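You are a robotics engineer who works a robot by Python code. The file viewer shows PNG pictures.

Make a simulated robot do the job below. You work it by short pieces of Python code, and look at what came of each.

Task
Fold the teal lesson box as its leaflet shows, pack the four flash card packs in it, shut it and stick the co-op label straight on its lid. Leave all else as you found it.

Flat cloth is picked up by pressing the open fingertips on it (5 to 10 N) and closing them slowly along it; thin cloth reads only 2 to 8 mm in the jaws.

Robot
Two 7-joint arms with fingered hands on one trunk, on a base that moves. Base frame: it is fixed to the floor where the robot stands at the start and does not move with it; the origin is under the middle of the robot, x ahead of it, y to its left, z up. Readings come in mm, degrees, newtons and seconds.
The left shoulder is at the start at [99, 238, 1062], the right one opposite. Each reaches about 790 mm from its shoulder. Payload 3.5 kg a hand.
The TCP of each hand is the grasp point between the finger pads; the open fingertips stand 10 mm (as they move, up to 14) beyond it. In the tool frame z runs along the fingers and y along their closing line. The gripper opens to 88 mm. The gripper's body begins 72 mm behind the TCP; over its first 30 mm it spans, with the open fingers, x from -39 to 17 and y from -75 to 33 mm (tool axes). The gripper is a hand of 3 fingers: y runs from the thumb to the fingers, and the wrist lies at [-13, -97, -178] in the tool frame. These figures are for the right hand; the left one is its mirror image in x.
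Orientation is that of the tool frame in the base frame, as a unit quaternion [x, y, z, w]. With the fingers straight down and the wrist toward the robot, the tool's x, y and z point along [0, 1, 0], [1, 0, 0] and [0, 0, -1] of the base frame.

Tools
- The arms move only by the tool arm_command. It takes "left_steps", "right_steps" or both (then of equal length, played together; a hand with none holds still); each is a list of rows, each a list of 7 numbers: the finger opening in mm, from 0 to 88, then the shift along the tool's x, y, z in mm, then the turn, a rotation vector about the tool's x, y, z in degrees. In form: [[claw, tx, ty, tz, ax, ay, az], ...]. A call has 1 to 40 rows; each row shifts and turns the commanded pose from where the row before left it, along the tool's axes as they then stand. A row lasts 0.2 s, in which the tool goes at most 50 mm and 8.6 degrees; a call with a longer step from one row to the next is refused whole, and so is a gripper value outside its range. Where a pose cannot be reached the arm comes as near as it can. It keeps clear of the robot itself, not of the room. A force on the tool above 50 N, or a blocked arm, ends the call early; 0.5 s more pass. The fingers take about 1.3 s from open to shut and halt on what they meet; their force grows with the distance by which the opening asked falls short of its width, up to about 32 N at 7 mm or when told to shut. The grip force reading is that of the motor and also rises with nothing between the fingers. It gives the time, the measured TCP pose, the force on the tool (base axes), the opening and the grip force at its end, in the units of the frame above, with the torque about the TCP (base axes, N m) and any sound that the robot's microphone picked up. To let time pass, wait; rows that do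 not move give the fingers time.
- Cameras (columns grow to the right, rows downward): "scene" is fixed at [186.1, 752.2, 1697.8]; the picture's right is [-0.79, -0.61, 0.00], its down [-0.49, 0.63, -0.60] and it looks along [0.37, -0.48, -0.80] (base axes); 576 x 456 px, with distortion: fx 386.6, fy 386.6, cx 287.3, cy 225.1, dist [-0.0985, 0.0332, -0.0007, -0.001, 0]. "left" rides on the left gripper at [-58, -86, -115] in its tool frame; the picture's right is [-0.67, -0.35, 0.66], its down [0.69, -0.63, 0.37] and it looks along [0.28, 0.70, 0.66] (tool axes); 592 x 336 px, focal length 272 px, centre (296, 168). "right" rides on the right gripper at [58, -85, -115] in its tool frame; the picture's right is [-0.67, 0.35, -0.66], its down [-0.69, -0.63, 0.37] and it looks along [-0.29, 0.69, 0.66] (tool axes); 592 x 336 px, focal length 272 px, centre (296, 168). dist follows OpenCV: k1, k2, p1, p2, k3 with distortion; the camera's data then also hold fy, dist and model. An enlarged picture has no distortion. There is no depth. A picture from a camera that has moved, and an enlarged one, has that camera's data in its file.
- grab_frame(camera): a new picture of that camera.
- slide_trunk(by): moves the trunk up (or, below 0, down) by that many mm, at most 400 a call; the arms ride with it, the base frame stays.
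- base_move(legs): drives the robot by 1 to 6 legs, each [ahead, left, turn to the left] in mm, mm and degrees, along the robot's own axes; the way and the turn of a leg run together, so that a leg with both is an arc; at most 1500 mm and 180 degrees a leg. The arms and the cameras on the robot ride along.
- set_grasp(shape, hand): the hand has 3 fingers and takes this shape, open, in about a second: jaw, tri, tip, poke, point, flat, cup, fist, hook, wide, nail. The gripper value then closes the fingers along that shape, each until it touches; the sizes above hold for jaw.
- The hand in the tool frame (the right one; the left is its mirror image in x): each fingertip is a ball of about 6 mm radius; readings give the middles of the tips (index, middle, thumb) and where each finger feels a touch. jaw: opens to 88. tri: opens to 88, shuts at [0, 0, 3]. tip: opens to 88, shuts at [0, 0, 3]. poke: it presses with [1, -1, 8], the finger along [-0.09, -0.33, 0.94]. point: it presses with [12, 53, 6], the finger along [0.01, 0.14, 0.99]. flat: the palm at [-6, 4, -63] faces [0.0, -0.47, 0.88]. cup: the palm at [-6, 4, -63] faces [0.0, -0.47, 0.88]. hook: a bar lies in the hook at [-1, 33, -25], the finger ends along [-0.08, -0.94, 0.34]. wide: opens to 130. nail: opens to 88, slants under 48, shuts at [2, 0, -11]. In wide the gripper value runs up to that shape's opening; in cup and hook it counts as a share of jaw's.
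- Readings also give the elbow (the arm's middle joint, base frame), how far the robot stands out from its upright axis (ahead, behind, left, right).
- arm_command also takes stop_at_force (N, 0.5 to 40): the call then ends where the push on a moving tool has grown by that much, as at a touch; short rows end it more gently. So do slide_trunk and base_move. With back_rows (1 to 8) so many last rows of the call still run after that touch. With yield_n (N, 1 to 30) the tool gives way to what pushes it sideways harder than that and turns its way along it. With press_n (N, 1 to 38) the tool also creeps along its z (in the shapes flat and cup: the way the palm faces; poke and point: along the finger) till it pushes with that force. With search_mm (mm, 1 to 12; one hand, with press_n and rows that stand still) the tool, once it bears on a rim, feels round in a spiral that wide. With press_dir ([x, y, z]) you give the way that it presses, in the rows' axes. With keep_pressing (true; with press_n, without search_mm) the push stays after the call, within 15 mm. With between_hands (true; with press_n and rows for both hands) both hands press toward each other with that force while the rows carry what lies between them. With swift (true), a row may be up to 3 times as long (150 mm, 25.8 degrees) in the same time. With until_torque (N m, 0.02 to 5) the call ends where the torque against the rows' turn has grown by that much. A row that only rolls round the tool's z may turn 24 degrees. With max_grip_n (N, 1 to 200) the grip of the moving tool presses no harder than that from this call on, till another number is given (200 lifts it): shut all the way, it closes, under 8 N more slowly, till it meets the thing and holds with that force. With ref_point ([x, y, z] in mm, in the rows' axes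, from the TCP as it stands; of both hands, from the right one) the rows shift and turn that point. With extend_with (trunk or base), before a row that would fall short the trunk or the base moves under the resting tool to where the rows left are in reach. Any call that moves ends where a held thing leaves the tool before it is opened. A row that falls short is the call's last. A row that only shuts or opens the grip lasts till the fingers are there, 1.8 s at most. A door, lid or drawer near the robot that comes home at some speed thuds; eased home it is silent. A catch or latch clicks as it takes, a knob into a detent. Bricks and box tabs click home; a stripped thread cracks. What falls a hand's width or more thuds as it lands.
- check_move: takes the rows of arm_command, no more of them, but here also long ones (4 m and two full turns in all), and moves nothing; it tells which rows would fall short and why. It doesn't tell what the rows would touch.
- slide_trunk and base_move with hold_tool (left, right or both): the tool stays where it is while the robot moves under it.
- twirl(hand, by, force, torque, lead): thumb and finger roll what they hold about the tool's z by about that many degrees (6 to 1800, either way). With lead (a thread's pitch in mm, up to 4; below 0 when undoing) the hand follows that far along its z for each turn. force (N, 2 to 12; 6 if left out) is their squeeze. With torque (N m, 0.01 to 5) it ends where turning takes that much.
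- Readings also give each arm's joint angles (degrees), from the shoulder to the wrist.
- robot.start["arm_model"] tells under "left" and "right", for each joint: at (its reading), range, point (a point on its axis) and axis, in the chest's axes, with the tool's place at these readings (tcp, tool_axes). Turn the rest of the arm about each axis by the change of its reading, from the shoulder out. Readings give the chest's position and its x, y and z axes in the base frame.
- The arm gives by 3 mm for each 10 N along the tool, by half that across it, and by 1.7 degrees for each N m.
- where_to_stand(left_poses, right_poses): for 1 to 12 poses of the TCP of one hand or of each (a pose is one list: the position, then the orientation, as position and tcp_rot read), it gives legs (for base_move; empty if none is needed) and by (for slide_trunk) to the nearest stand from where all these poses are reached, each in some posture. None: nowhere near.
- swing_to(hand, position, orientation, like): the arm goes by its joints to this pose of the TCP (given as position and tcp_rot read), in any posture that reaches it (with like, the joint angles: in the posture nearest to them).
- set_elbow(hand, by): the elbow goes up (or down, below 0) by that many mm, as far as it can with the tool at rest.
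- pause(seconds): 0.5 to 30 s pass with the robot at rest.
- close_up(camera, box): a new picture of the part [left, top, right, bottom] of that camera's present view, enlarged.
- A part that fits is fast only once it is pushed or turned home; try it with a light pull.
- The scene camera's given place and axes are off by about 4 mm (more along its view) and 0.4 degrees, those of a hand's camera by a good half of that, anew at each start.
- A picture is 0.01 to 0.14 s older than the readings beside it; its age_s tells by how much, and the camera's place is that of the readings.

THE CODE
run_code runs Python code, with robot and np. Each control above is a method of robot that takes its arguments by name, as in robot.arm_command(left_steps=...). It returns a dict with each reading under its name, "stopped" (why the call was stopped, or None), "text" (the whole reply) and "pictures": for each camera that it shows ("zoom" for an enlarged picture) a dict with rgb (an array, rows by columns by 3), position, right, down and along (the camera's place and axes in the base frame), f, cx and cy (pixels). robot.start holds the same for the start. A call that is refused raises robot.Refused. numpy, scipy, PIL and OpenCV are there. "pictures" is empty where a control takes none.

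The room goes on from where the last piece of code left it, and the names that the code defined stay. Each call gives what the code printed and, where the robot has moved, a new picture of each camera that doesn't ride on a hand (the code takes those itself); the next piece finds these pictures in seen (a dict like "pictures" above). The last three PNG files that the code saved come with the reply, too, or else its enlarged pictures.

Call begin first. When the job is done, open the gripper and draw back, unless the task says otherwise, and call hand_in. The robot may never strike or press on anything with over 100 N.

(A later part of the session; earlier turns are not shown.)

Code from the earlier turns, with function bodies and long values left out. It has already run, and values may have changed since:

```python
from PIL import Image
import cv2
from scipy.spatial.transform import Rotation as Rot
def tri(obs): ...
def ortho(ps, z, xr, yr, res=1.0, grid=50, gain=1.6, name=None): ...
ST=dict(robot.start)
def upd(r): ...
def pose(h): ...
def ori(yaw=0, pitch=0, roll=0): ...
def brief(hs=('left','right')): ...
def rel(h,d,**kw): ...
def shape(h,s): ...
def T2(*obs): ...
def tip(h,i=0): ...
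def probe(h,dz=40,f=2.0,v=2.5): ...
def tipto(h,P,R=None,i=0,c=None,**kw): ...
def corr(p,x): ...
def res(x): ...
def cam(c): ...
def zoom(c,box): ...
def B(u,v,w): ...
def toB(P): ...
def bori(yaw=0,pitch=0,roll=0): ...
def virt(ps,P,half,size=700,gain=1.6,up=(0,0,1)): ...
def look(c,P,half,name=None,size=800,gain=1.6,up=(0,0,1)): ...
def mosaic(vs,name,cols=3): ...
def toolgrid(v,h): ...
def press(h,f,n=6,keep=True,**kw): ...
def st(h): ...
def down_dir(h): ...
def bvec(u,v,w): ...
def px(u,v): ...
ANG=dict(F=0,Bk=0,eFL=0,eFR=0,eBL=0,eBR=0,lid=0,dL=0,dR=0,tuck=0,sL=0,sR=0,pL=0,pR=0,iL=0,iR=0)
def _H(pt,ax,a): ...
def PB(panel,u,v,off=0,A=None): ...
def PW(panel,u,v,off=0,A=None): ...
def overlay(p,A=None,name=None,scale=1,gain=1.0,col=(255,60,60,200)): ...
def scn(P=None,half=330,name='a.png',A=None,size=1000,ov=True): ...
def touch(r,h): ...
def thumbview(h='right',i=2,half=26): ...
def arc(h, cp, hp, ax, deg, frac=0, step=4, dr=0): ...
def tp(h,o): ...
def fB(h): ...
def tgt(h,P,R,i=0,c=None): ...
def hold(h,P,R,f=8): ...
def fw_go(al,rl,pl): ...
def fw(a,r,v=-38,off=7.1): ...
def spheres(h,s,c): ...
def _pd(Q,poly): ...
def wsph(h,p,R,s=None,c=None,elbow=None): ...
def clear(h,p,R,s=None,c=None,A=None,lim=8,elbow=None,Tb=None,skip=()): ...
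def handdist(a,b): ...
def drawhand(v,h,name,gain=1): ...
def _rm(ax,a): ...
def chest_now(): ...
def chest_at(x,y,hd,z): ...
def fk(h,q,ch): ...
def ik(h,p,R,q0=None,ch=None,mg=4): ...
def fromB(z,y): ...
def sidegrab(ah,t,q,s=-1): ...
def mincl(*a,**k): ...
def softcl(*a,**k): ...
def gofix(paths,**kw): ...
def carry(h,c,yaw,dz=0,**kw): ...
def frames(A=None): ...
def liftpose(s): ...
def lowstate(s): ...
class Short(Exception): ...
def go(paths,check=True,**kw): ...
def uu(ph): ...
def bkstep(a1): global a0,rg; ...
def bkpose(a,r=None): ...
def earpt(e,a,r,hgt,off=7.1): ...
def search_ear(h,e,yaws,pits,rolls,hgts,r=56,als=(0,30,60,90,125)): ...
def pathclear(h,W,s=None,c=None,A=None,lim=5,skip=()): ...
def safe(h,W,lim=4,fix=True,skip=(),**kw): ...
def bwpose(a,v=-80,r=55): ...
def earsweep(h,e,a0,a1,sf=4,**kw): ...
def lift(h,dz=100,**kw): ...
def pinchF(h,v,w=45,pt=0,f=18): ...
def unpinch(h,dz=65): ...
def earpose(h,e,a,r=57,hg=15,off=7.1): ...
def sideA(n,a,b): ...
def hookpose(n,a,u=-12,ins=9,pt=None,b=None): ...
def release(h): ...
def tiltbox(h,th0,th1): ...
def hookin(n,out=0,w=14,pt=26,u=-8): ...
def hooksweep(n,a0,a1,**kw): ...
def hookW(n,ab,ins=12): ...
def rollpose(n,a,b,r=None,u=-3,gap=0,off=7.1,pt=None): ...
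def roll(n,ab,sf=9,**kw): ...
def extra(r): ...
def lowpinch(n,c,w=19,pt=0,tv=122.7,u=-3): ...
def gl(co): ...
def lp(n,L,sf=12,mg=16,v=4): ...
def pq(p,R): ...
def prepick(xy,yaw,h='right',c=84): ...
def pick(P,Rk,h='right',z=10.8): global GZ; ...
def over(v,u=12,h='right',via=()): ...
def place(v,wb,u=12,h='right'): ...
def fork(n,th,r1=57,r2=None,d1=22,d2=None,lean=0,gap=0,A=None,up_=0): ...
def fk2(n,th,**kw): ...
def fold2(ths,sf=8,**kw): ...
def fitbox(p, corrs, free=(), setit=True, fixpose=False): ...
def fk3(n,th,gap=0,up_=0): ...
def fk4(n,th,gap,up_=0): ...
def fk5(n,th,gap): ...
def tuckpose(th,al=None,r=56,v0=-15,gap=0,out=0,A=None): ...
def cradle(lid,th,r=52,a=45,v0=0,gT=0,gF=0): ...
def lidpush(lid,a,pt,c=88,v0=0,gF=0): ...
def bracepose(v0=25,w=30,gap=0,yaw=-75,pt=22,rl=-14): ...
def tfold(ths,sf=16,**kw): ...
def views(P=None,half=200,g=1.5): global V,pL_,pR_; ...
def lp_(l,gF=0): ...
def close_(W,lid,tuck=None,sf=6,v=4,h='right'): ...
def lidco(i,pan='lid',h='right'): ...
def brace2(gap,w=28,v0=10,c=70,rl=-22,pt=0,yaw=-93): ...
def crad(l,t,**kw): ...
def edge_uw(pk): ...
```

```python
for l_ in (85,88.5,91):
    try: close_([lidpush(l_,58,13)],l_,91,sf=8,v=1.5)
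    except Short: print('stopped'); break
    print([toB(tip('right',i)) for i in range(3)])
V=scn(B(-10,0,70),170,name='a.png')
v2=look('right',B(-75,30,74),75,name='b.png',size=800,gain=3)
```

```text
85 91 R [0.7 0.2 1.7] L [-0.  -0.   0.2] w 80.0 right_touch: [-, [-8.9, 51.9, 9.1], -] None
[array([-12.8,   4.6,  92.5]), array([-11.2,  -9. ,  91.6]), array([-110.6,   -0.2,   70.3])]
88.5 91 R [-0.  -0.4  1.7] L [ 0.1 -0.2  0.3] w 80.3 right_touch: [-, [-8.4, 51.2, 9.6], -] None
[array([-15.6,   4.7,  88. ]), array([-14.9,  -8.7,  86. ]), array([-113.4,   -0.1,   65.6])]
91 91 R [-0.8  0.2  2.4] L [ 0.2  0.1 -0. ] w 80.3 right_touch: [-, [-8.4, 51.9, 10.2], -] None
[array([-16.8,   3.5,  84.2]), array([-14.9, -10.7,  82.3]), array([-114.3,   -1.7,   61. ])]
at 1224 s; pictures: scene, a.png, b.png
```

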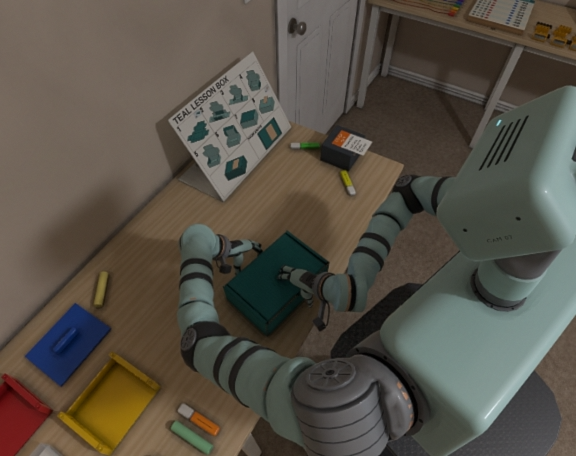

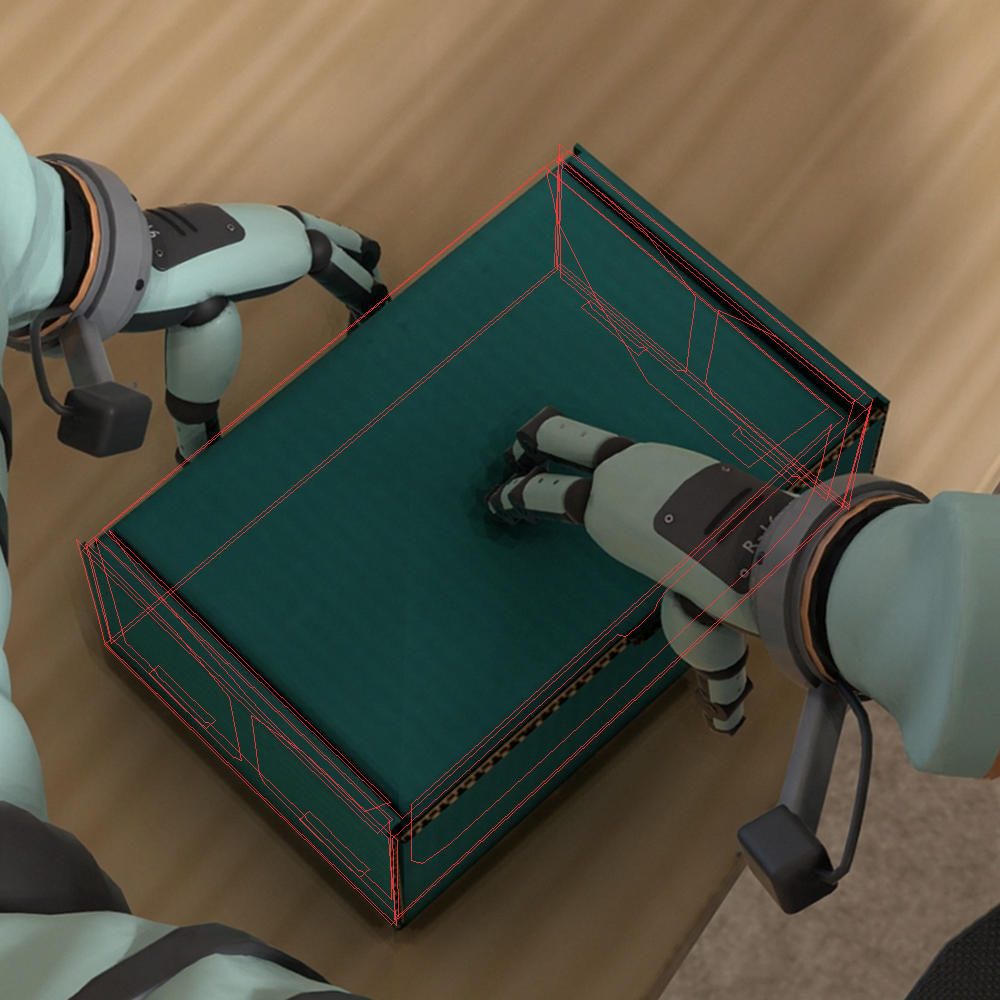

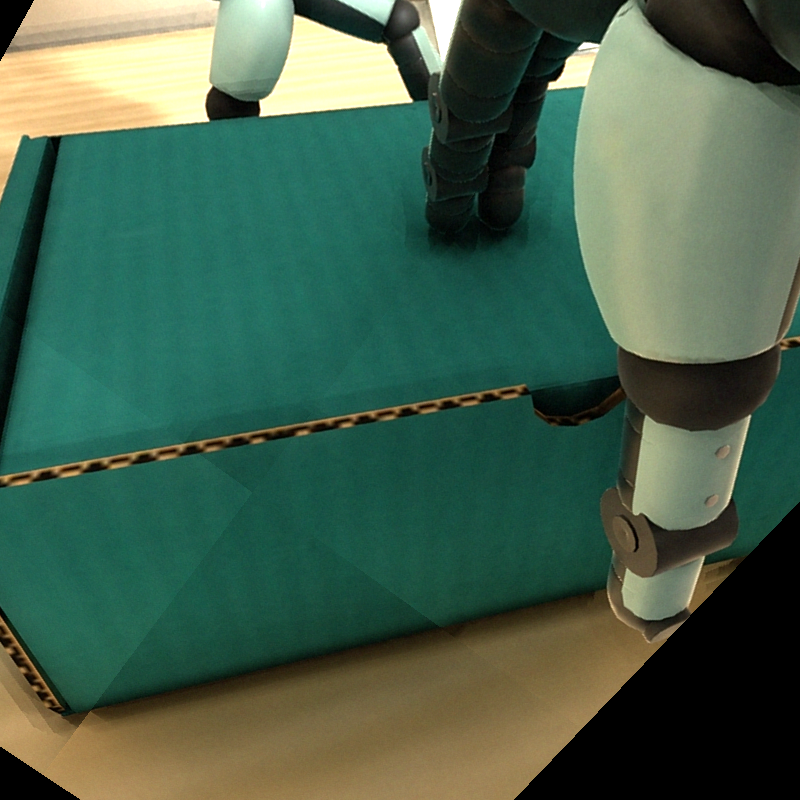

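```python
for k in range(4):
    r=rel('right',[0,0,-1.5],v=1,quiet=True,stop_at_force=7);r2=upd(robot.pause(seconds=0.6));extra(r2);print(toB(tip('right',1)),fB('right'),touch(r2,'right'))
    if r['stopped'] or fB('right')[2]>6: break
for k in range(4):
    r=rel('right',[0,0,3],v=1,quiet=True);r2=upd(robot.pause(seconds=0.6));extra(r2);print(toB(tip('right',1)),fB('right'),touch(r2,'right'))
V=scn(B(-10,0,70),170,name='a.png',ov=False)
v2=look('right',B(-75,30,74),75,name='b.png',size=800,gain=3)
```

```text
[-12.9  -9.2  83.2] [-0.9  0.1  4.3] right_touch: [-, [-8.0, 52.6, 8.9], -]
[-13.9  -9.3  82. ] [-1.1  0.4  5.6] right_touch: [-, [-8.5, 52.7, 9.4], -]
[-13.3 -10.2  81.4] [-2.  -1.2  9.5] right_touch: [-, [-8.1, 53.1, 9.3], -]
[-14.4 -10.2  80.9] [-0.3 -0.6  6.4] right_touch: [-, [-7.7, 52.0, 9.5], -]
[-14.2  -7.9  82.9] [0.1 0.  0. ] None
[-14.9  -8.3  87.1] [-0.2  0.  -0.6] None
[-14.9  -8.   90.4] [-0.3 -0.2 -0. ] None
at 1239 s; pictures: scene, a.png, b.png
```

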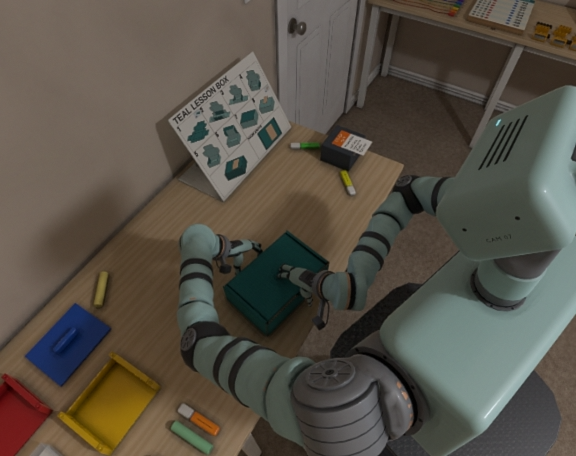

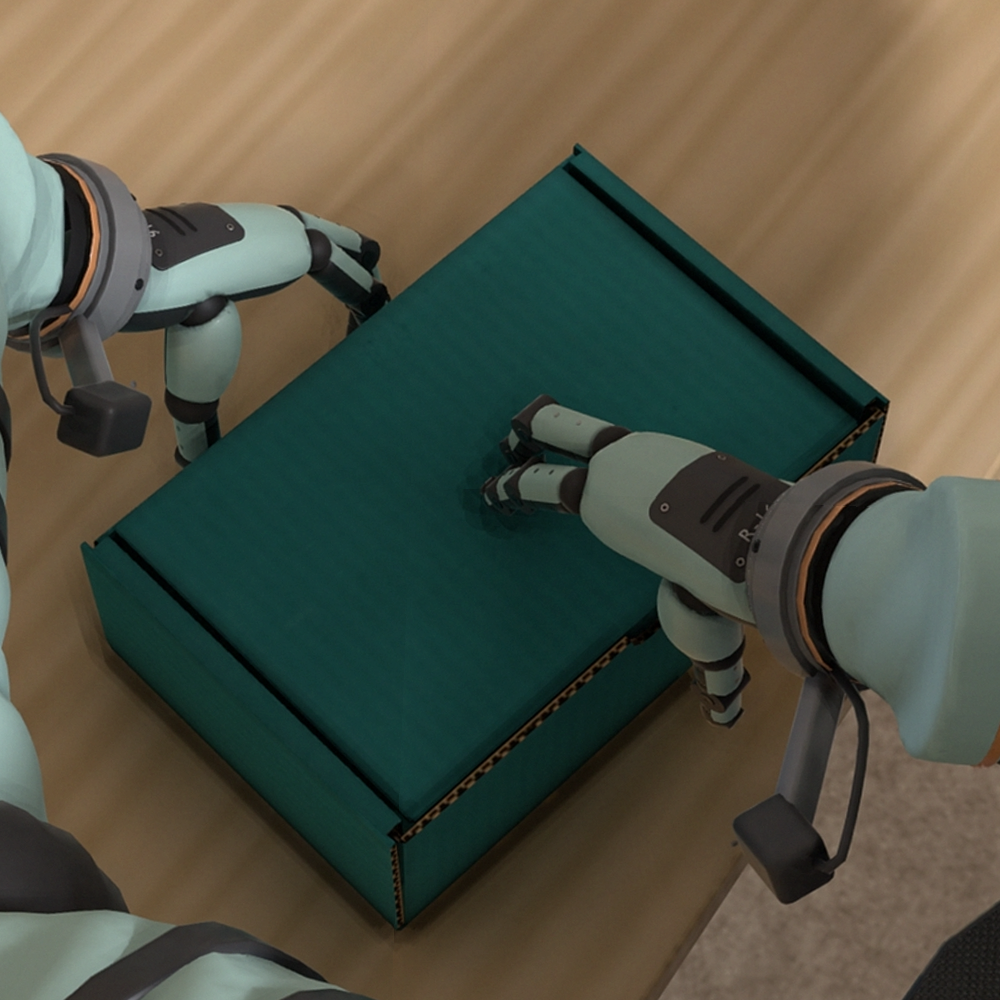

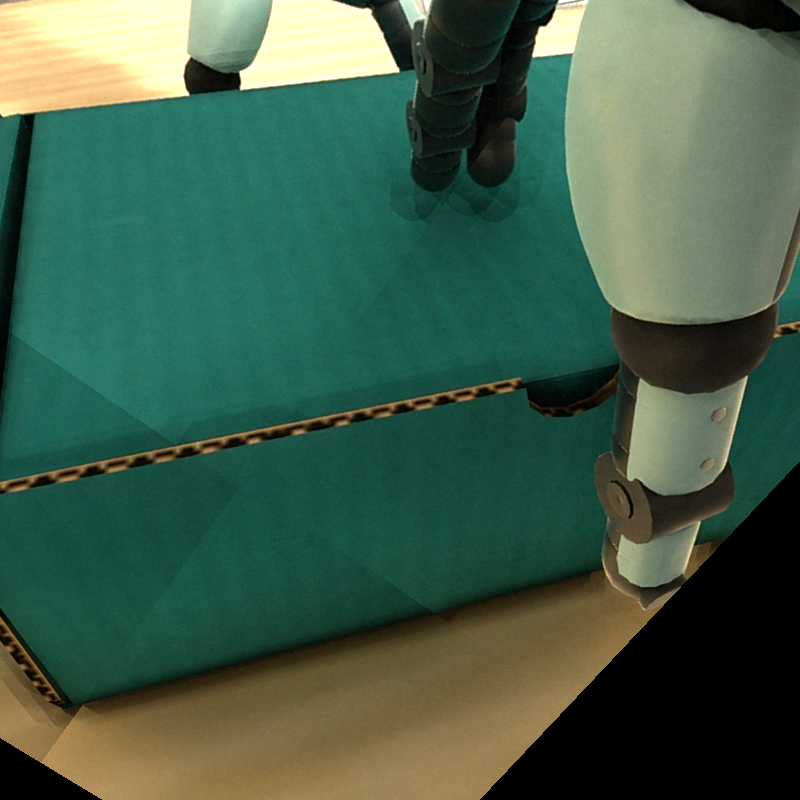

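```python
ANG.update(lid=90.5,tuck=90,Bk=90.5)
pa,Ra=pose('right');pb,Rb=pose('left')
go({'right':[(pa+[0,0,60],)],'left':[(pb+bvec(15,0,5),)]},v=10,quiet=True)
go({'left':[(pb+bvec(30,20,110),),(B(70,260,190),bori(-80,10))]},quiet=True)
gofix({'right':[(B(-20,-200,170),bori(25,5))]})
Vb=look('scene',B(0,0,70),165,name='a.png',size=1000)
Vl=look('scene',[650,-150,840],110,name='b.png',size=1000)
Vf=look('scene',[880,-20,860],170,name='c.png',size=1000)
```

```text
right [470.7 192.  931.2] y [0.94, 0.34, 0.09] z [0.08, 0.02, -1.0] F [0.5, 0.0, -0.6] w 79.4 g 0.1 J [72, 70, -86, 130, 48, -55, 82] E [228, -88, 1198]
at 1252 s; pictures: scene, a.png, b.png, c.png
```

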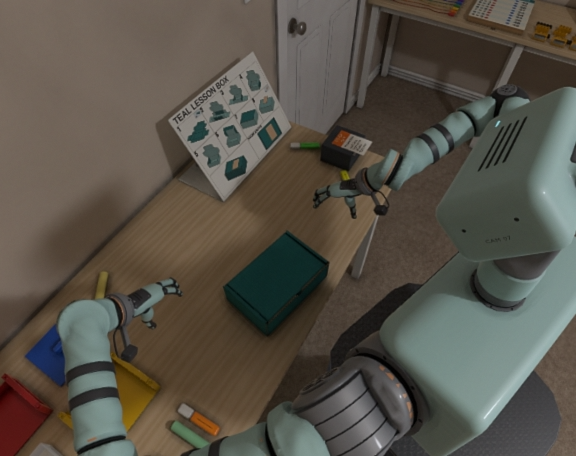

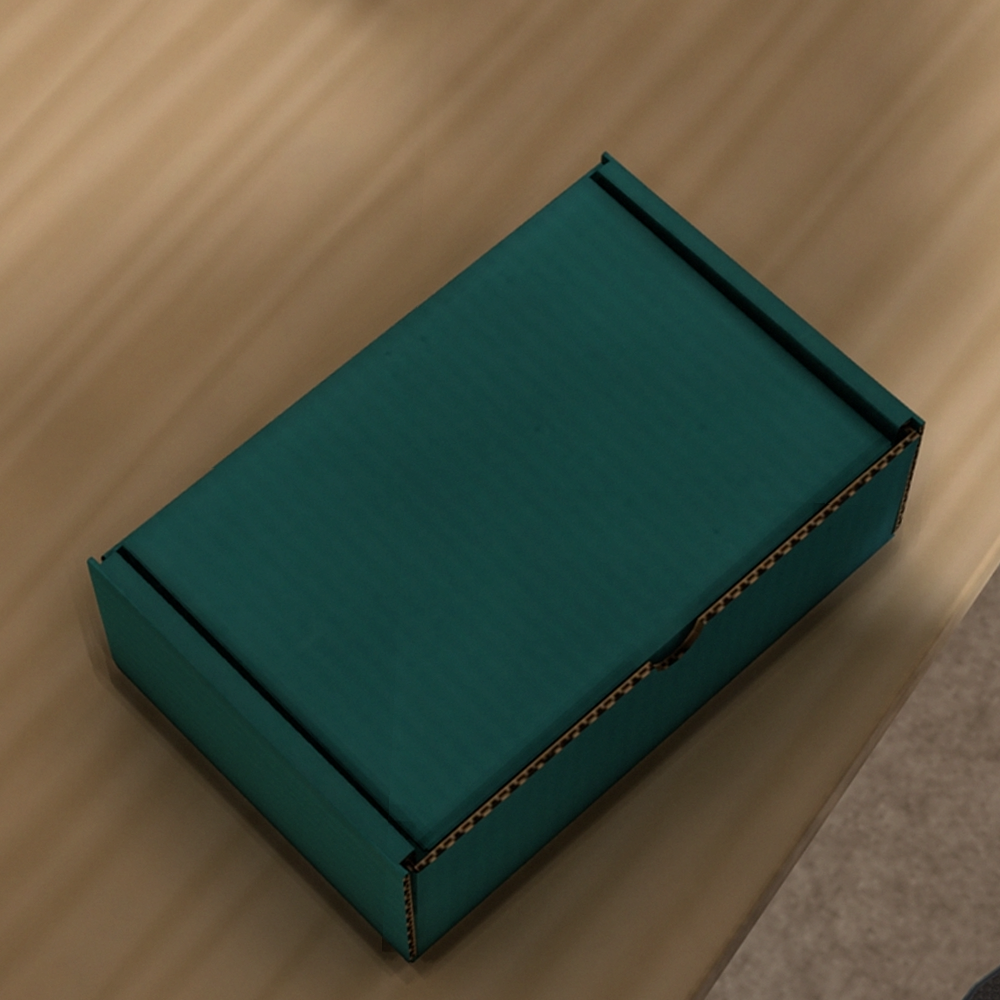

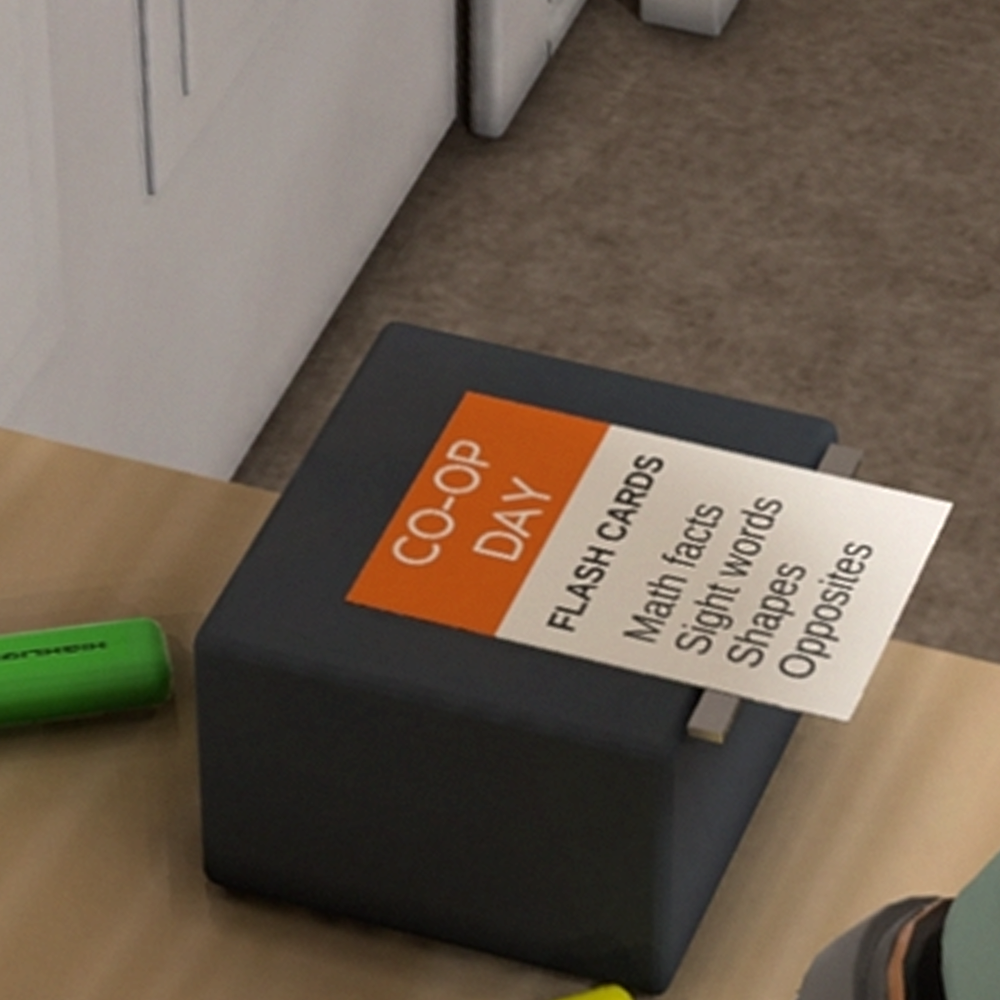

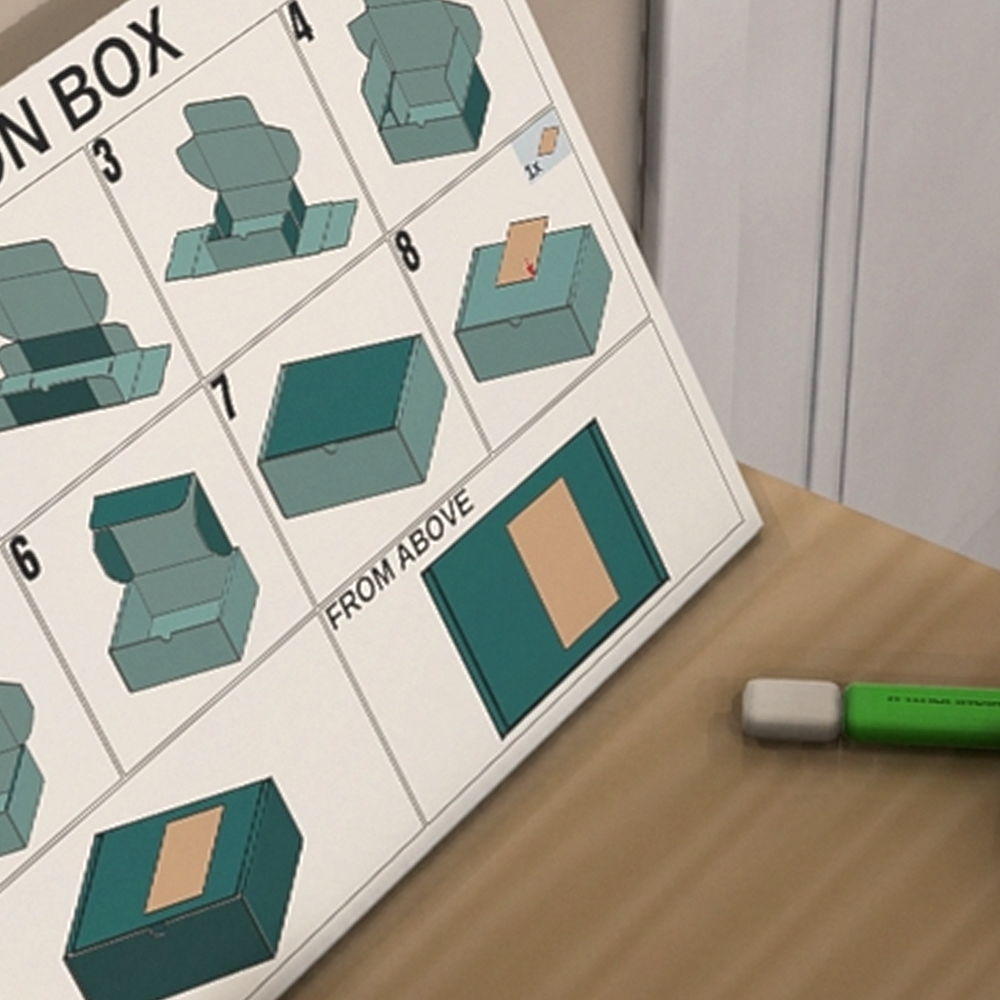

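```python
def Rlab(yaw,tilt,up=True):
    # fingers along heading yaw, dipping by tilt; up: thumb on top
    z=np.array([np.cos(np.radians(tilt)),0,-np.sin(np.radians(tilt))]);y=np.array([np.sin(np.radians(tilt)),0,np.cos(np.radians(tilt))])*(-1 if up else 1)
    return Rot.from_euler('z',yaw,degrees=True)*Rot.from_matrix(np.stack([np.cross(y,z),y,z],1))
for bs in [(10,340,-5,1150),(10,300,-5,1150),(-10,320,-5,1110)]:
    ch=chest_at(*bs);print(bs)
    for up_ in (True,False):
        q=[30,30,-20,100,0,-60,-20 if up_ else 140]
        for p_,R_ in [([590,-150,845],Rlab(7,0,up_)),([500,100,900],Rlab(0,0,up_)),(B(-45,-19,105),Rlab(-5,14,up_))]:
            q,e,E=ik('right',np.array(p_,float),R_,q0=q,ch=ch);print('  ',up_,round(e,1),q.round().astype(int).tolist(),E.round())
r=upd(robot.base_move(legs=[[-55,-115,8]])); print(r['stopped'],ST['robot x, y, heading'],ST['chest position']); brief(('left','right'))
```

```text
(10, 340, -5, 1150)
   True 0.0 [60, 77, -88, 81, -24, -4, -57] [ 187. -174. 1120.]
   True 0.0 [70, 66, -90, 129, 30, -81, -56] [ 244. -138. 1114.]
   True 0.0 [80, 11, -86, 100, 70, -116, -34] [ 343.  119. 1050.]
   False 89.1 [22, 48, -32, 73, -90, -54, 168] [ 124. -118.  946.]
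   False 0.0 [14, 34, -40, 95, -98, -70, 159] [ 89. -58. 889.]
   False 0.0 [15, -6, -54, 80, -96, -73, 126] [ 92. 152. 852.]
(10, 300, -5, 1150)
   True 0.0 [64, 76, -92, 87, -7, -13, -68] [ 196. -210. 1125.]
   True 0.0 [69, 58, -87, 128, 35, -89, -54] [ 266. -153. 1091.]
   True 0.0 [76, 3, -81, 91, 67, -119, -38] [ 327.  114. 1025.]
   False 78.1 [23, 47, -35, 74, -90, -58, 168] [ 129. -151.  941.]
   False 0.0 [16, 30, -43, 94, -97, -71, 153] [101. -79. 880.]
   False 0.0 [18, -12, -55, 71, -96, -77, 128] [105. 144. 862.]
(-10, 320, -5, 1110)
   True 0.1 [77, 81, -101, 88, -8, -9, -64] [ 190. -193. 1121.]
   True 0.0 [90, 65, -100, 131, 39, -83, -48] [ 268. -137. 1128.]
   True 0.0 [101, 10, -93, 99, 81, -105, -29] [ 354.  134. 1101.]
   False 73.1 [25, 50, -30, 77, -90, -53, 168] [ 121. -145.  912.]
   False 0.0 [18, 34, -38, 102, -95, -64, 147] [ 91. -78. 848.]
   False 0.0 [20, -9, -53, 84, -93, -70, 116] [ 97. 145. 815.]
None [12.9, 316.6, -4.9] [13.5, 317.3, 1200.1]
left [487.9 606.7 952.7] y [0.23, -0.96, 0.17] z [0.04, -0.17, -0.99] F [0.0, 1.4, -0.3] w 71.0 g 0.1 J [23, 69, -15, 95, 134, -81, -38] E [193, 815, 1098]
right [424.8 142.6 931.2] y [0.88, 0.47, 0.09] z [0.08, 0.04, -1.0] F [-0.7, 0.4, 0.0] w 79.4 g 0.0 J [72, 70, -85, 130, 48, -55, 82] E [224, -168, 1200]
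at 1256 s; pictures: scene
```

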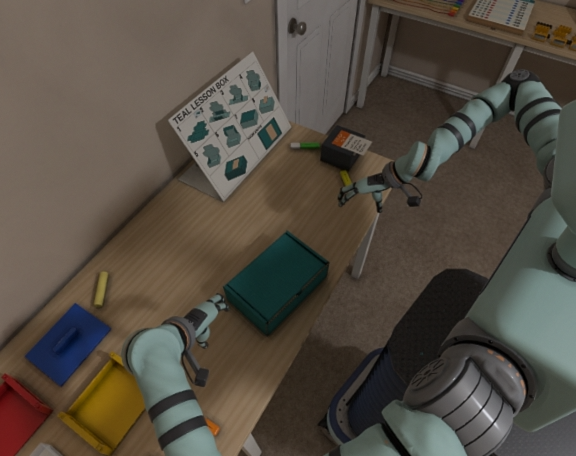

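```python
gofix({'right':[(np.array([520,-20,935]),ori(-15,0)),(np.array([590,-170,930]),ori(-25,0))]})
pR_=cam('right'); Image.fromarray(pR_['rgb']).resize((1184,672)).save('c.png')
Vr=look('right',[640,-145,843],85,name='a.png',size=1000,gain=1.3)
Vf=look('right',[880,-60,830],90,name='b.png',size=1000,gain=1.3)
```

```text
right [ 590.  -170.3  928.9] y [0.91, -0.43, -0.0] z [0.0, 0.01, -1.0] F [-0.4, -0.5, -0.4] w 79.4 g 0.0 J [71, 70, -82, 73, 78, -51, 69] E [224, -171, 1202]
at 1264 s; pictures: scene, c.png, a.png, b.png
```

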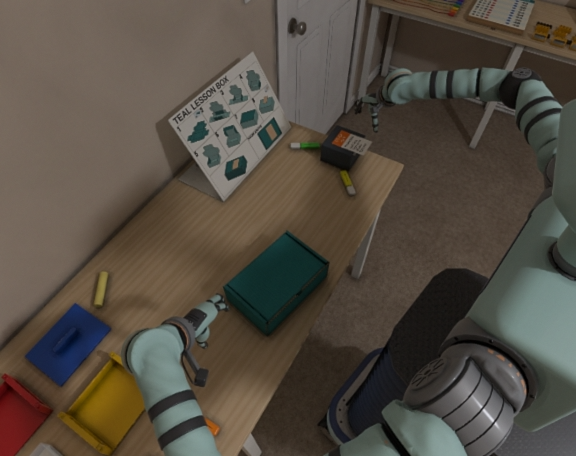

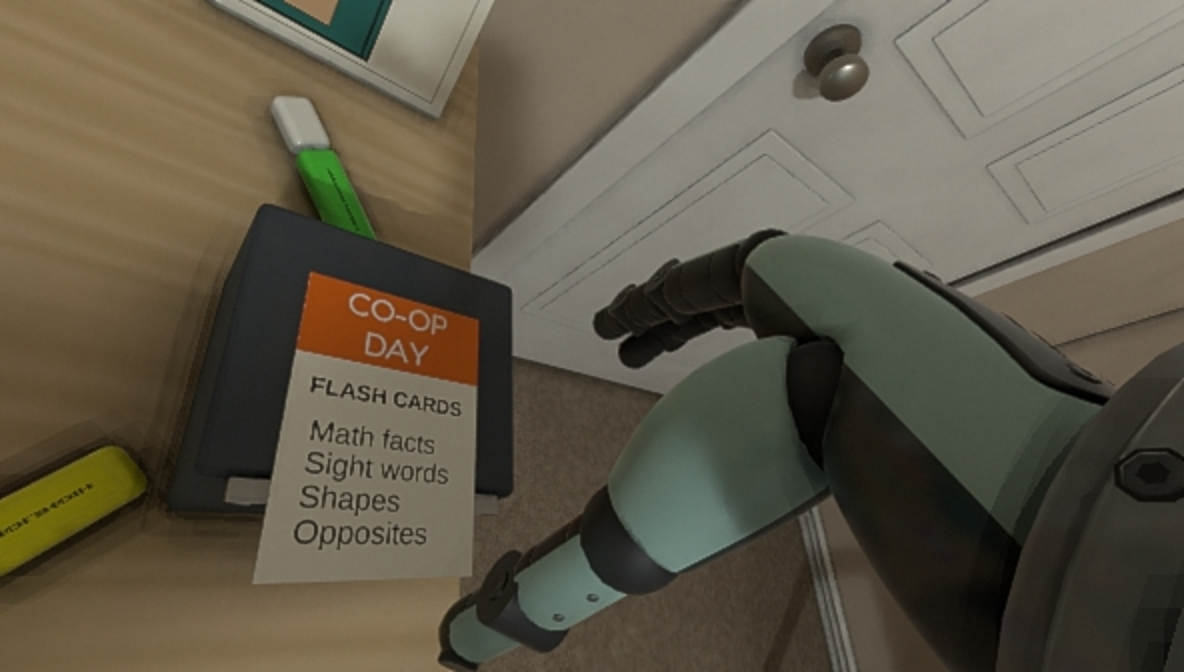

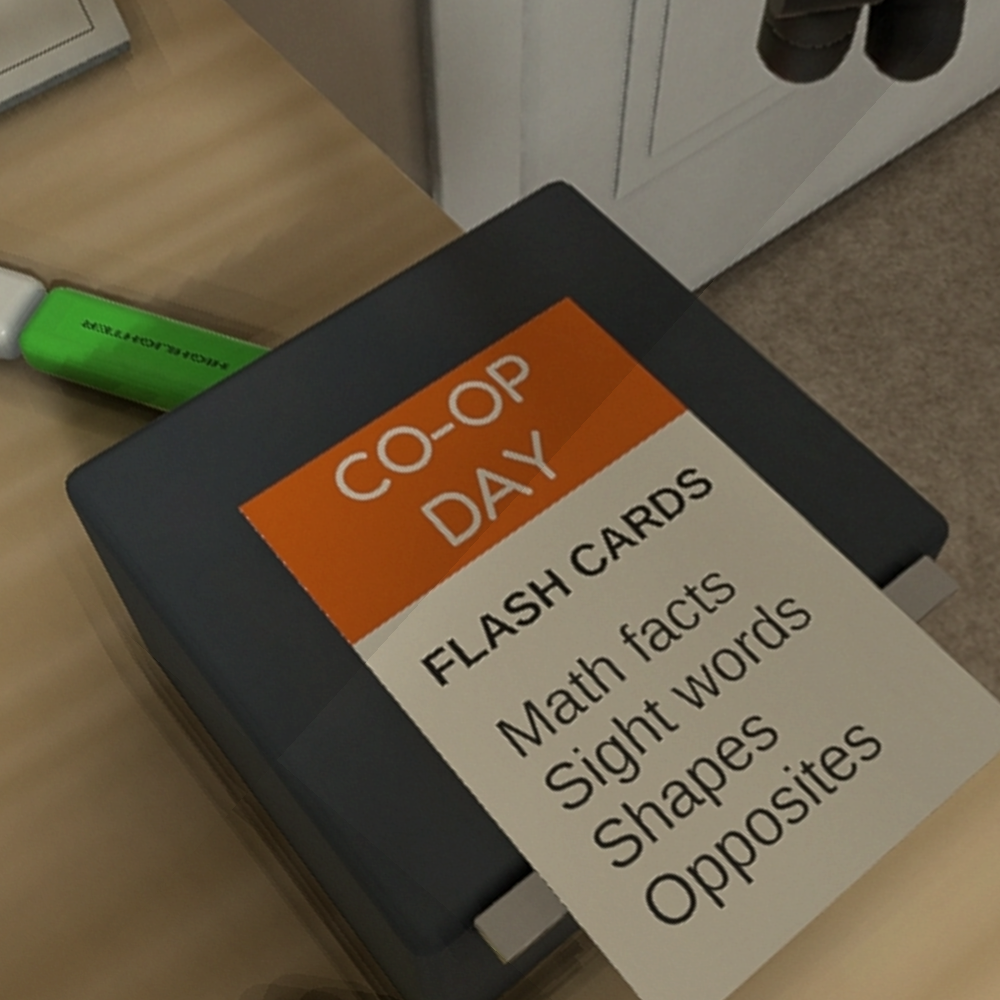

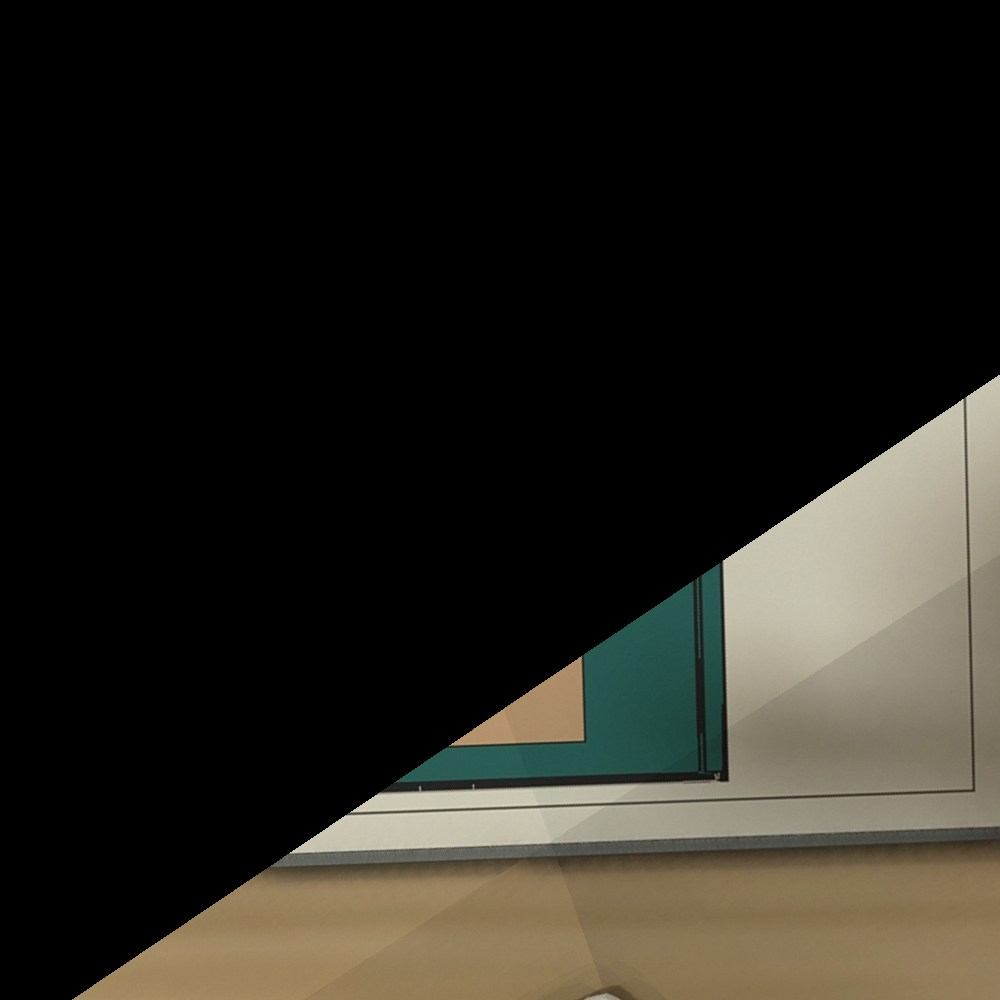

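```python
LC=[]
for s_,r_,rr in [((344,601),(239,508),(310,272)),((467,391),(569,296),(479,319)),((953,503),None,(472,575)),((848,721),None,(253,583))]:
    X,e=tri([(Vl,*s_),(Vr,*r_) if r_ else (pR_,rr[0]/2-0.25,rr[1]/2-0.25)]);LC.append(X);print(X,e)
LC=np.array(LC);print(np.linalg.norm(LC-np.roll(LC,1,0),axis=1))
Vr0=Vr;pR0=pR_
gofix({'right':[(np.array([640,-90,925]),ori(-15,8))]})
Vf=look('right',[870,-30,815],80,name='b.png',size=1100,gain=1.3)
pR_=cam('right'); Image.fromarray(pR_['rgb']).resize((1184,672)).save('c.png')
```

```text
[ 665.7 -107.2  837.2] [0.3, 0.3]
[ 674.2 -181.2  839. ] [0.2, 0.2]
[ 562.8 -196.5  837.6] [1.1, 1.1]
[ 553.4 -121.7  837.4] [0.6, 0.6]
[113.3  74.5 112.4  75.4]
right [640.1 -89.6 925.7] y [0.96, -0.26, 0.14] z [0.13, -0.04, -0.99] F [0.0, 0.0, -0.2] w 79.4 g 0.0 J [73, 62, -82, 74, 63, -46, 75] E [256, -145, 1188]
at 1270 s; pictures: scene, b.png, c.png
```

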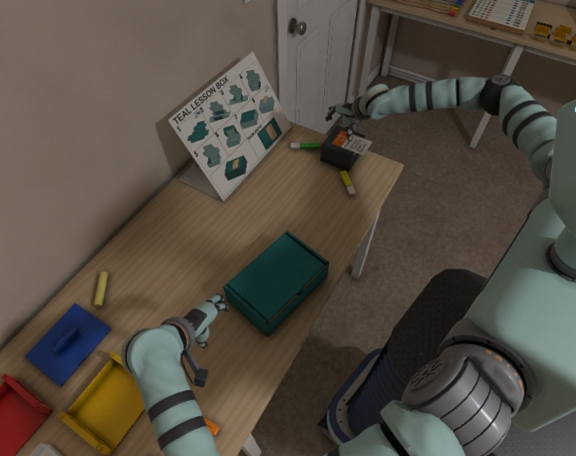

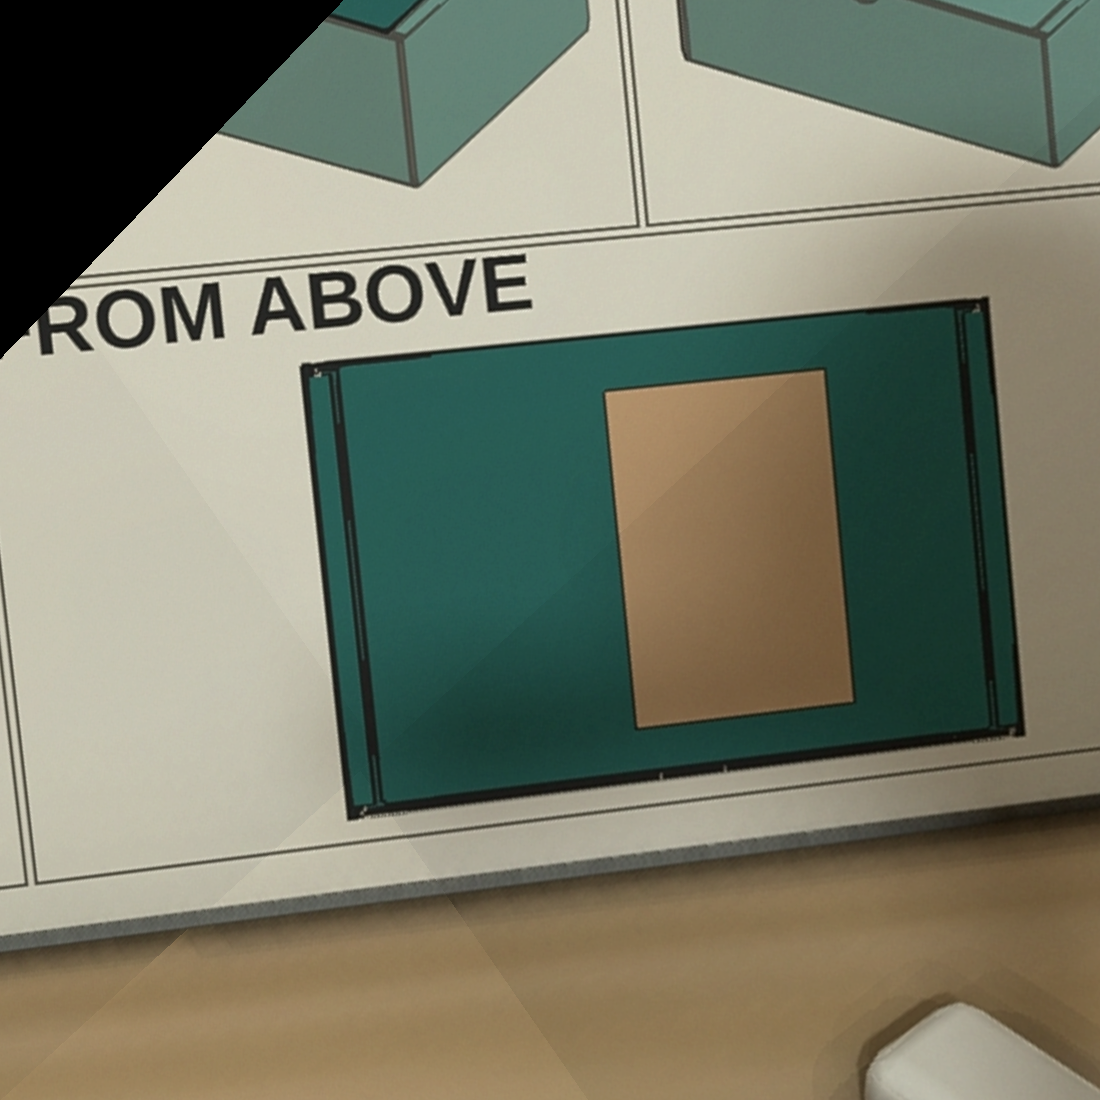

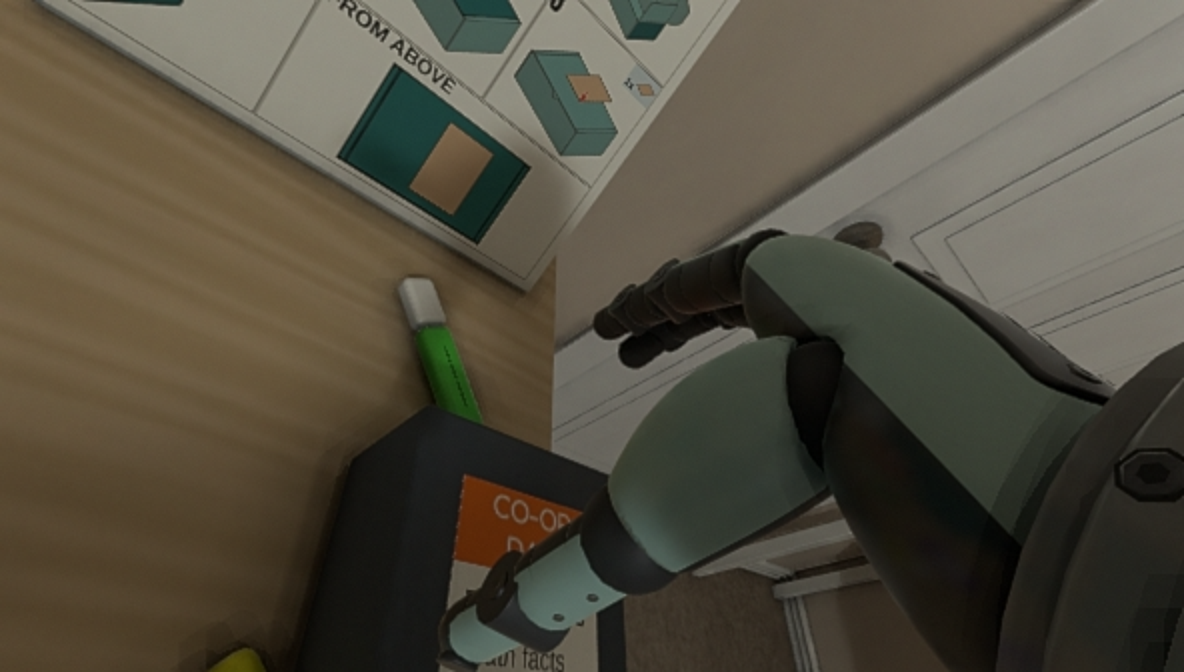

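```python
src=np.float32([[302,365],[988,297],[1025,736],[348,820]]);dst=np.float32([[75.6,117],[75.6,-117],[-75.6,-117],[-75.6,117]])
Hm=cv2.getPerspectiveTransform(src,dst)
q=cv2.perspectiveTransform(np.float32([[[604,391],[825,368],[854,702],[637,729],[661,776],[725,768]]]),Hm)[0];print(q,q[:4].mean(0))
d_=(LC[0]+LC[1]-LC[2]-LC[3])/2;LY=np.degrees(np.arctan2(d_[1],d_[0]));LN=(LC[2]+LC[3])/2;print(LY,LN)
print('bar',tri([(Vl,722,742),(Vr0,503,963)]),tri([(Vl,689,730),(Vr0,474,920)]))
ortho([Vr0,pR0][::-1],838,(530,720),(-230,-70),0.2,grid=10,name='a.png',gain=1.2)
```

```text
[[ 57.1  17.9]
 [ 57.2 -58.1]
 [-56.8 -57.9]
 [-57.   17.5]
 [-73.9  10.8]
 [-73.8 -11.3]] [  0.1 -20.2]
7.572747894663391 [ 558.1 -159.1  837.5]
bar (array([ 575.7, -106.7,  834.4]), [0.6, 0.6]) (array([ 583.1, -106.1,  835.3]), [0.5, 0.5])
at 1270 s; pictures: a.png
```

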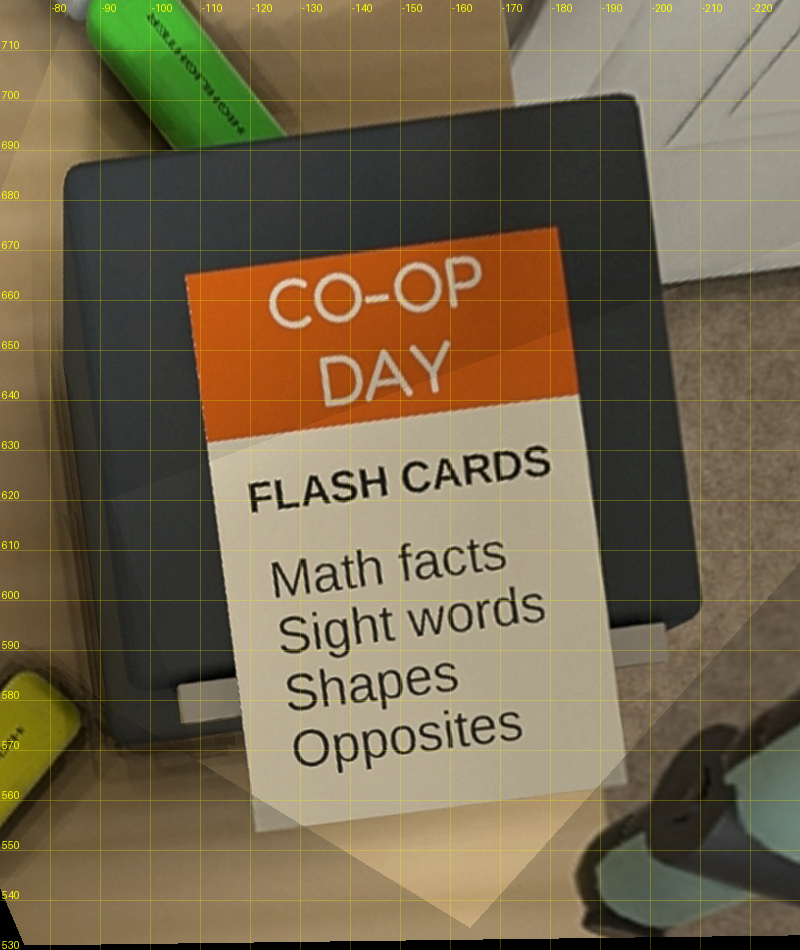

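```python
dL_=np.array([np.cos(np.radians(LY)),np.sin(np.radians(LY)),0]);Rp_=Rlab(LY,0)
Pg=LN+dL_*8.5+[0,1,2]
print(Pg)
for bs in [(13,317,-5,1200),(13,317,-5,1130),(13,250,-5,1130),(30,180,-5,1130)]:
    ch=chest_at(*bs);print(bs)
    for q0_ in ([30,30,0,80,90,-40,-100],[60,77,-88,81,-24,-30,-57],[30,40,-20,80,120,-40,-150],[40,50,-40,80,-60,30,20]):
        q=q0_;o=[]
        for p_,R_ in [(Pg-dL_*70,Rp_),(Pg,Rp_),([500,100,900],Rlab(0,0)),(B(-45,-20,105),Rlab(-5,14))]:
            q,e,E=ik('right',np.array(p_,float),R_,q0=q,ch=ch);o.append((round(e),q.round().astype(int).tolist(),E.round().astype(int).tolist()))
        print('  ',o[0],o[1],'\n      ',o[2],o[3])
```

```text
[ 566.5 -157.   839.5]
(13, 317, -5, 1200)
   (0, [12, 68, -33, 89, 55, -14, -161], [66, -200, 1070]) (0, [29, 63, -45, 77, 66, -14, -168], [133, -183, 1066]) 
       (0, [12, 23, -27, 119, 18, -79, -122], [88, -35, 919]) (0, [22, -19, -45, 87, -1, -102, -99], [127, 191, 932])
   (0, [34, 79, -71, 90, -43, -12, -46], [116, -213, 1137]) (0, [48, 71, -80, 78, -39, -7, -47], [173, -191, 1125]) 
       (0, [56, 56, -82, 120, 24, -81, -61], [233, -142, 1097]) (0, [57, 2, -74, 88, 47, -115, -52], [276, 114, 1004])
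   (0, [10, 65, -28, 89, 61, -16, -168], [60, -195, 1060]) (0, [29, 63, -45, 77, 66, -14, -168], [133, -183, 1066]) 
       (0, [12, 23, -27, 119, 18, -79, -122], [88, -35, 919]) (0, [22, -19, -45, 87, -1, -102, -99], [127, 191, 932])
   (0, [9, 65, -27, 89, -127, 17, 2], [59, -193, 1056]) (0, [24, 59, -34, 77, -120, 20, -7], [122, -174, 1044]) 
       (61, [117, 25, -143, 114, -160, 61, 130], [345, 68, 1307]) (0, [112, -7, -123, 88, -140, 70, 120], [323, 222, 1228])
(13, 317, -5, 1130)
   (0, [2, 67, -8, 102, 67, -32, -166], [40, -202, 998]) (0, [18, 61, -16, 91, 68, -37, -168], [105, -187, 977]) 
       (0, [17, 18, -19, 130, 28, -98, -124], [115, -10, 840]) (0, [30, -19, -46, 97, 12, -123, -91], [162, 194, 868])
   (0, [49, 93, -82, 105, -34, -15, -46], [121, -224, 1139]) (0, [65, 84, -94, 93, -24, -11, -52], [178, -208, 1128]) 
       (0, [79, 64, -95, 133, 36, -88, -49], [276, -146, 1113]) (0, [90, 8, -89, 99, 77, -114, -28], [363, 125, 1072])
   (0, [1, 64, -6, 102, 68, -34, -168], [37, -197, 988]) (0, [18, 61, -16, 91, 68, -37, -168], [105, -187, 977]) 
       (0, [17, 18, -19, 130, 28, -98, -124], [115, -10, 840]) (0, [30, -19, -46, 97, 12, -123, -91], [162, 194, 868])
   (0, [4, 73, -16, 103, -131, 24, 10], [49, -214, 1028]) (0, [21, 67, -24, 91, -129, 30, 2], [111, -199, 1004]) 
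       (51, [131, 34, -143, 126, -160, 61, 128], [331, 43, 1300]) (0, [126, -1, -117, 99, -134, 72, 119], [332, 216, 1223])
(13, 250, -5, 1130)
   (0, [3, 59, -9, 112, 50, -43, -149], [42, -250, 963]) (0, [18, 54, -16, 100, 53, -46, -152], [109, -234, 947]) 
       (0, [19, 7, -27, 127, 17, -102, -122], [127, -17, 831]) (0, [49, -19, -55, 82, 30, -128, -68], [228, 140, 911])
   (0, [60, 90, -93, 114, -13, -29, -57], [147, -285, 1139]) (0, [70, 80, -98, 102, -4, -25, -63], [199, -266, 1129]) 
       (0, [79, 50, -91, 129, 45, -101, -43], [317, -161, 1085]) (0, [86, -5, -82, 83, 73, -117, -35], [337, 116, 1039])
   (0, [2, 48, 0, 112, 56, -52, -160], [35, -217, 920]) (0, [16, 45, -6, 100, 56, -54, -161], [104, -203, 911]) 
       (0, [16, 0, -23, 127, 14, -99, -131], [111, 16, 827]) (0, [49, -19, -55, 82, 30, -128, -68], [228, 140, 911])
   (0, [4, 63, -13, 112, -153, 39, 16], [47, -260, 980]) (0, [20, 58, -20, 101, -151, 42, 11], [113, -245, 964]) 
       (31, [135, 15, -143, 123, -160, 65, 144], [330, 79, 1293]) (0, [127, -11, -115, 83, -125, 71, 111], [308, 194, 1203])
(30, 180, -5, 1130)
   (0, [3, 51, -12, 122, 39, -55, -137], [56, -293, 926]) (0, [17, 47, -17, 110, 42, -57, -139], [123, -277, 915]) 
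       (0, [19, -2, -36, 123, 6, -104, -119], [139, -35, 831]) (0, [94, -19, -85, 64, 76, -108, -39], [321, 118, 1063])
   (0, [61, 85, -94, 124, -1, -46, -60], [184, -349, 1123]) (0, [69, 76, -96, 112, 7, -41, -66], [230, -328, 1115]) 
       (0, [73, 35, -83, 125, 52, -118, -41], [348, -172, 1028]) (0, [95, -19, -86, 64, 77, -107, -38], [322, 119, 1066])
   (0, [1, 38, -4, 122, 45, -62, -151], [45, -247, 885]) (0, [14, 35, -7, 110, 45, -63, -151], [115, -235, 878]) 
       (0, [15, -8, -34, 123, 2, -100, -127], [121, -8, 831]) (0, [94, -19, -85, 64, 76, -108, -39], [321, 118, 1062])
   (13, [1, 43, -4, 120, -160, 56, -3], [45, -268, 902]) (12, [18, 51, -19, 109, -160, 52, 11], [126, -293, 934]) 
       (5, [143, -3, -143, 122, -160, 64, 161], [310, 100, 1285]) (0, [107, -19, -95, 64, -152, 96, 85], [321, 132, 1109])
at 1270 s; pictures: none, as the robot has not moved
```

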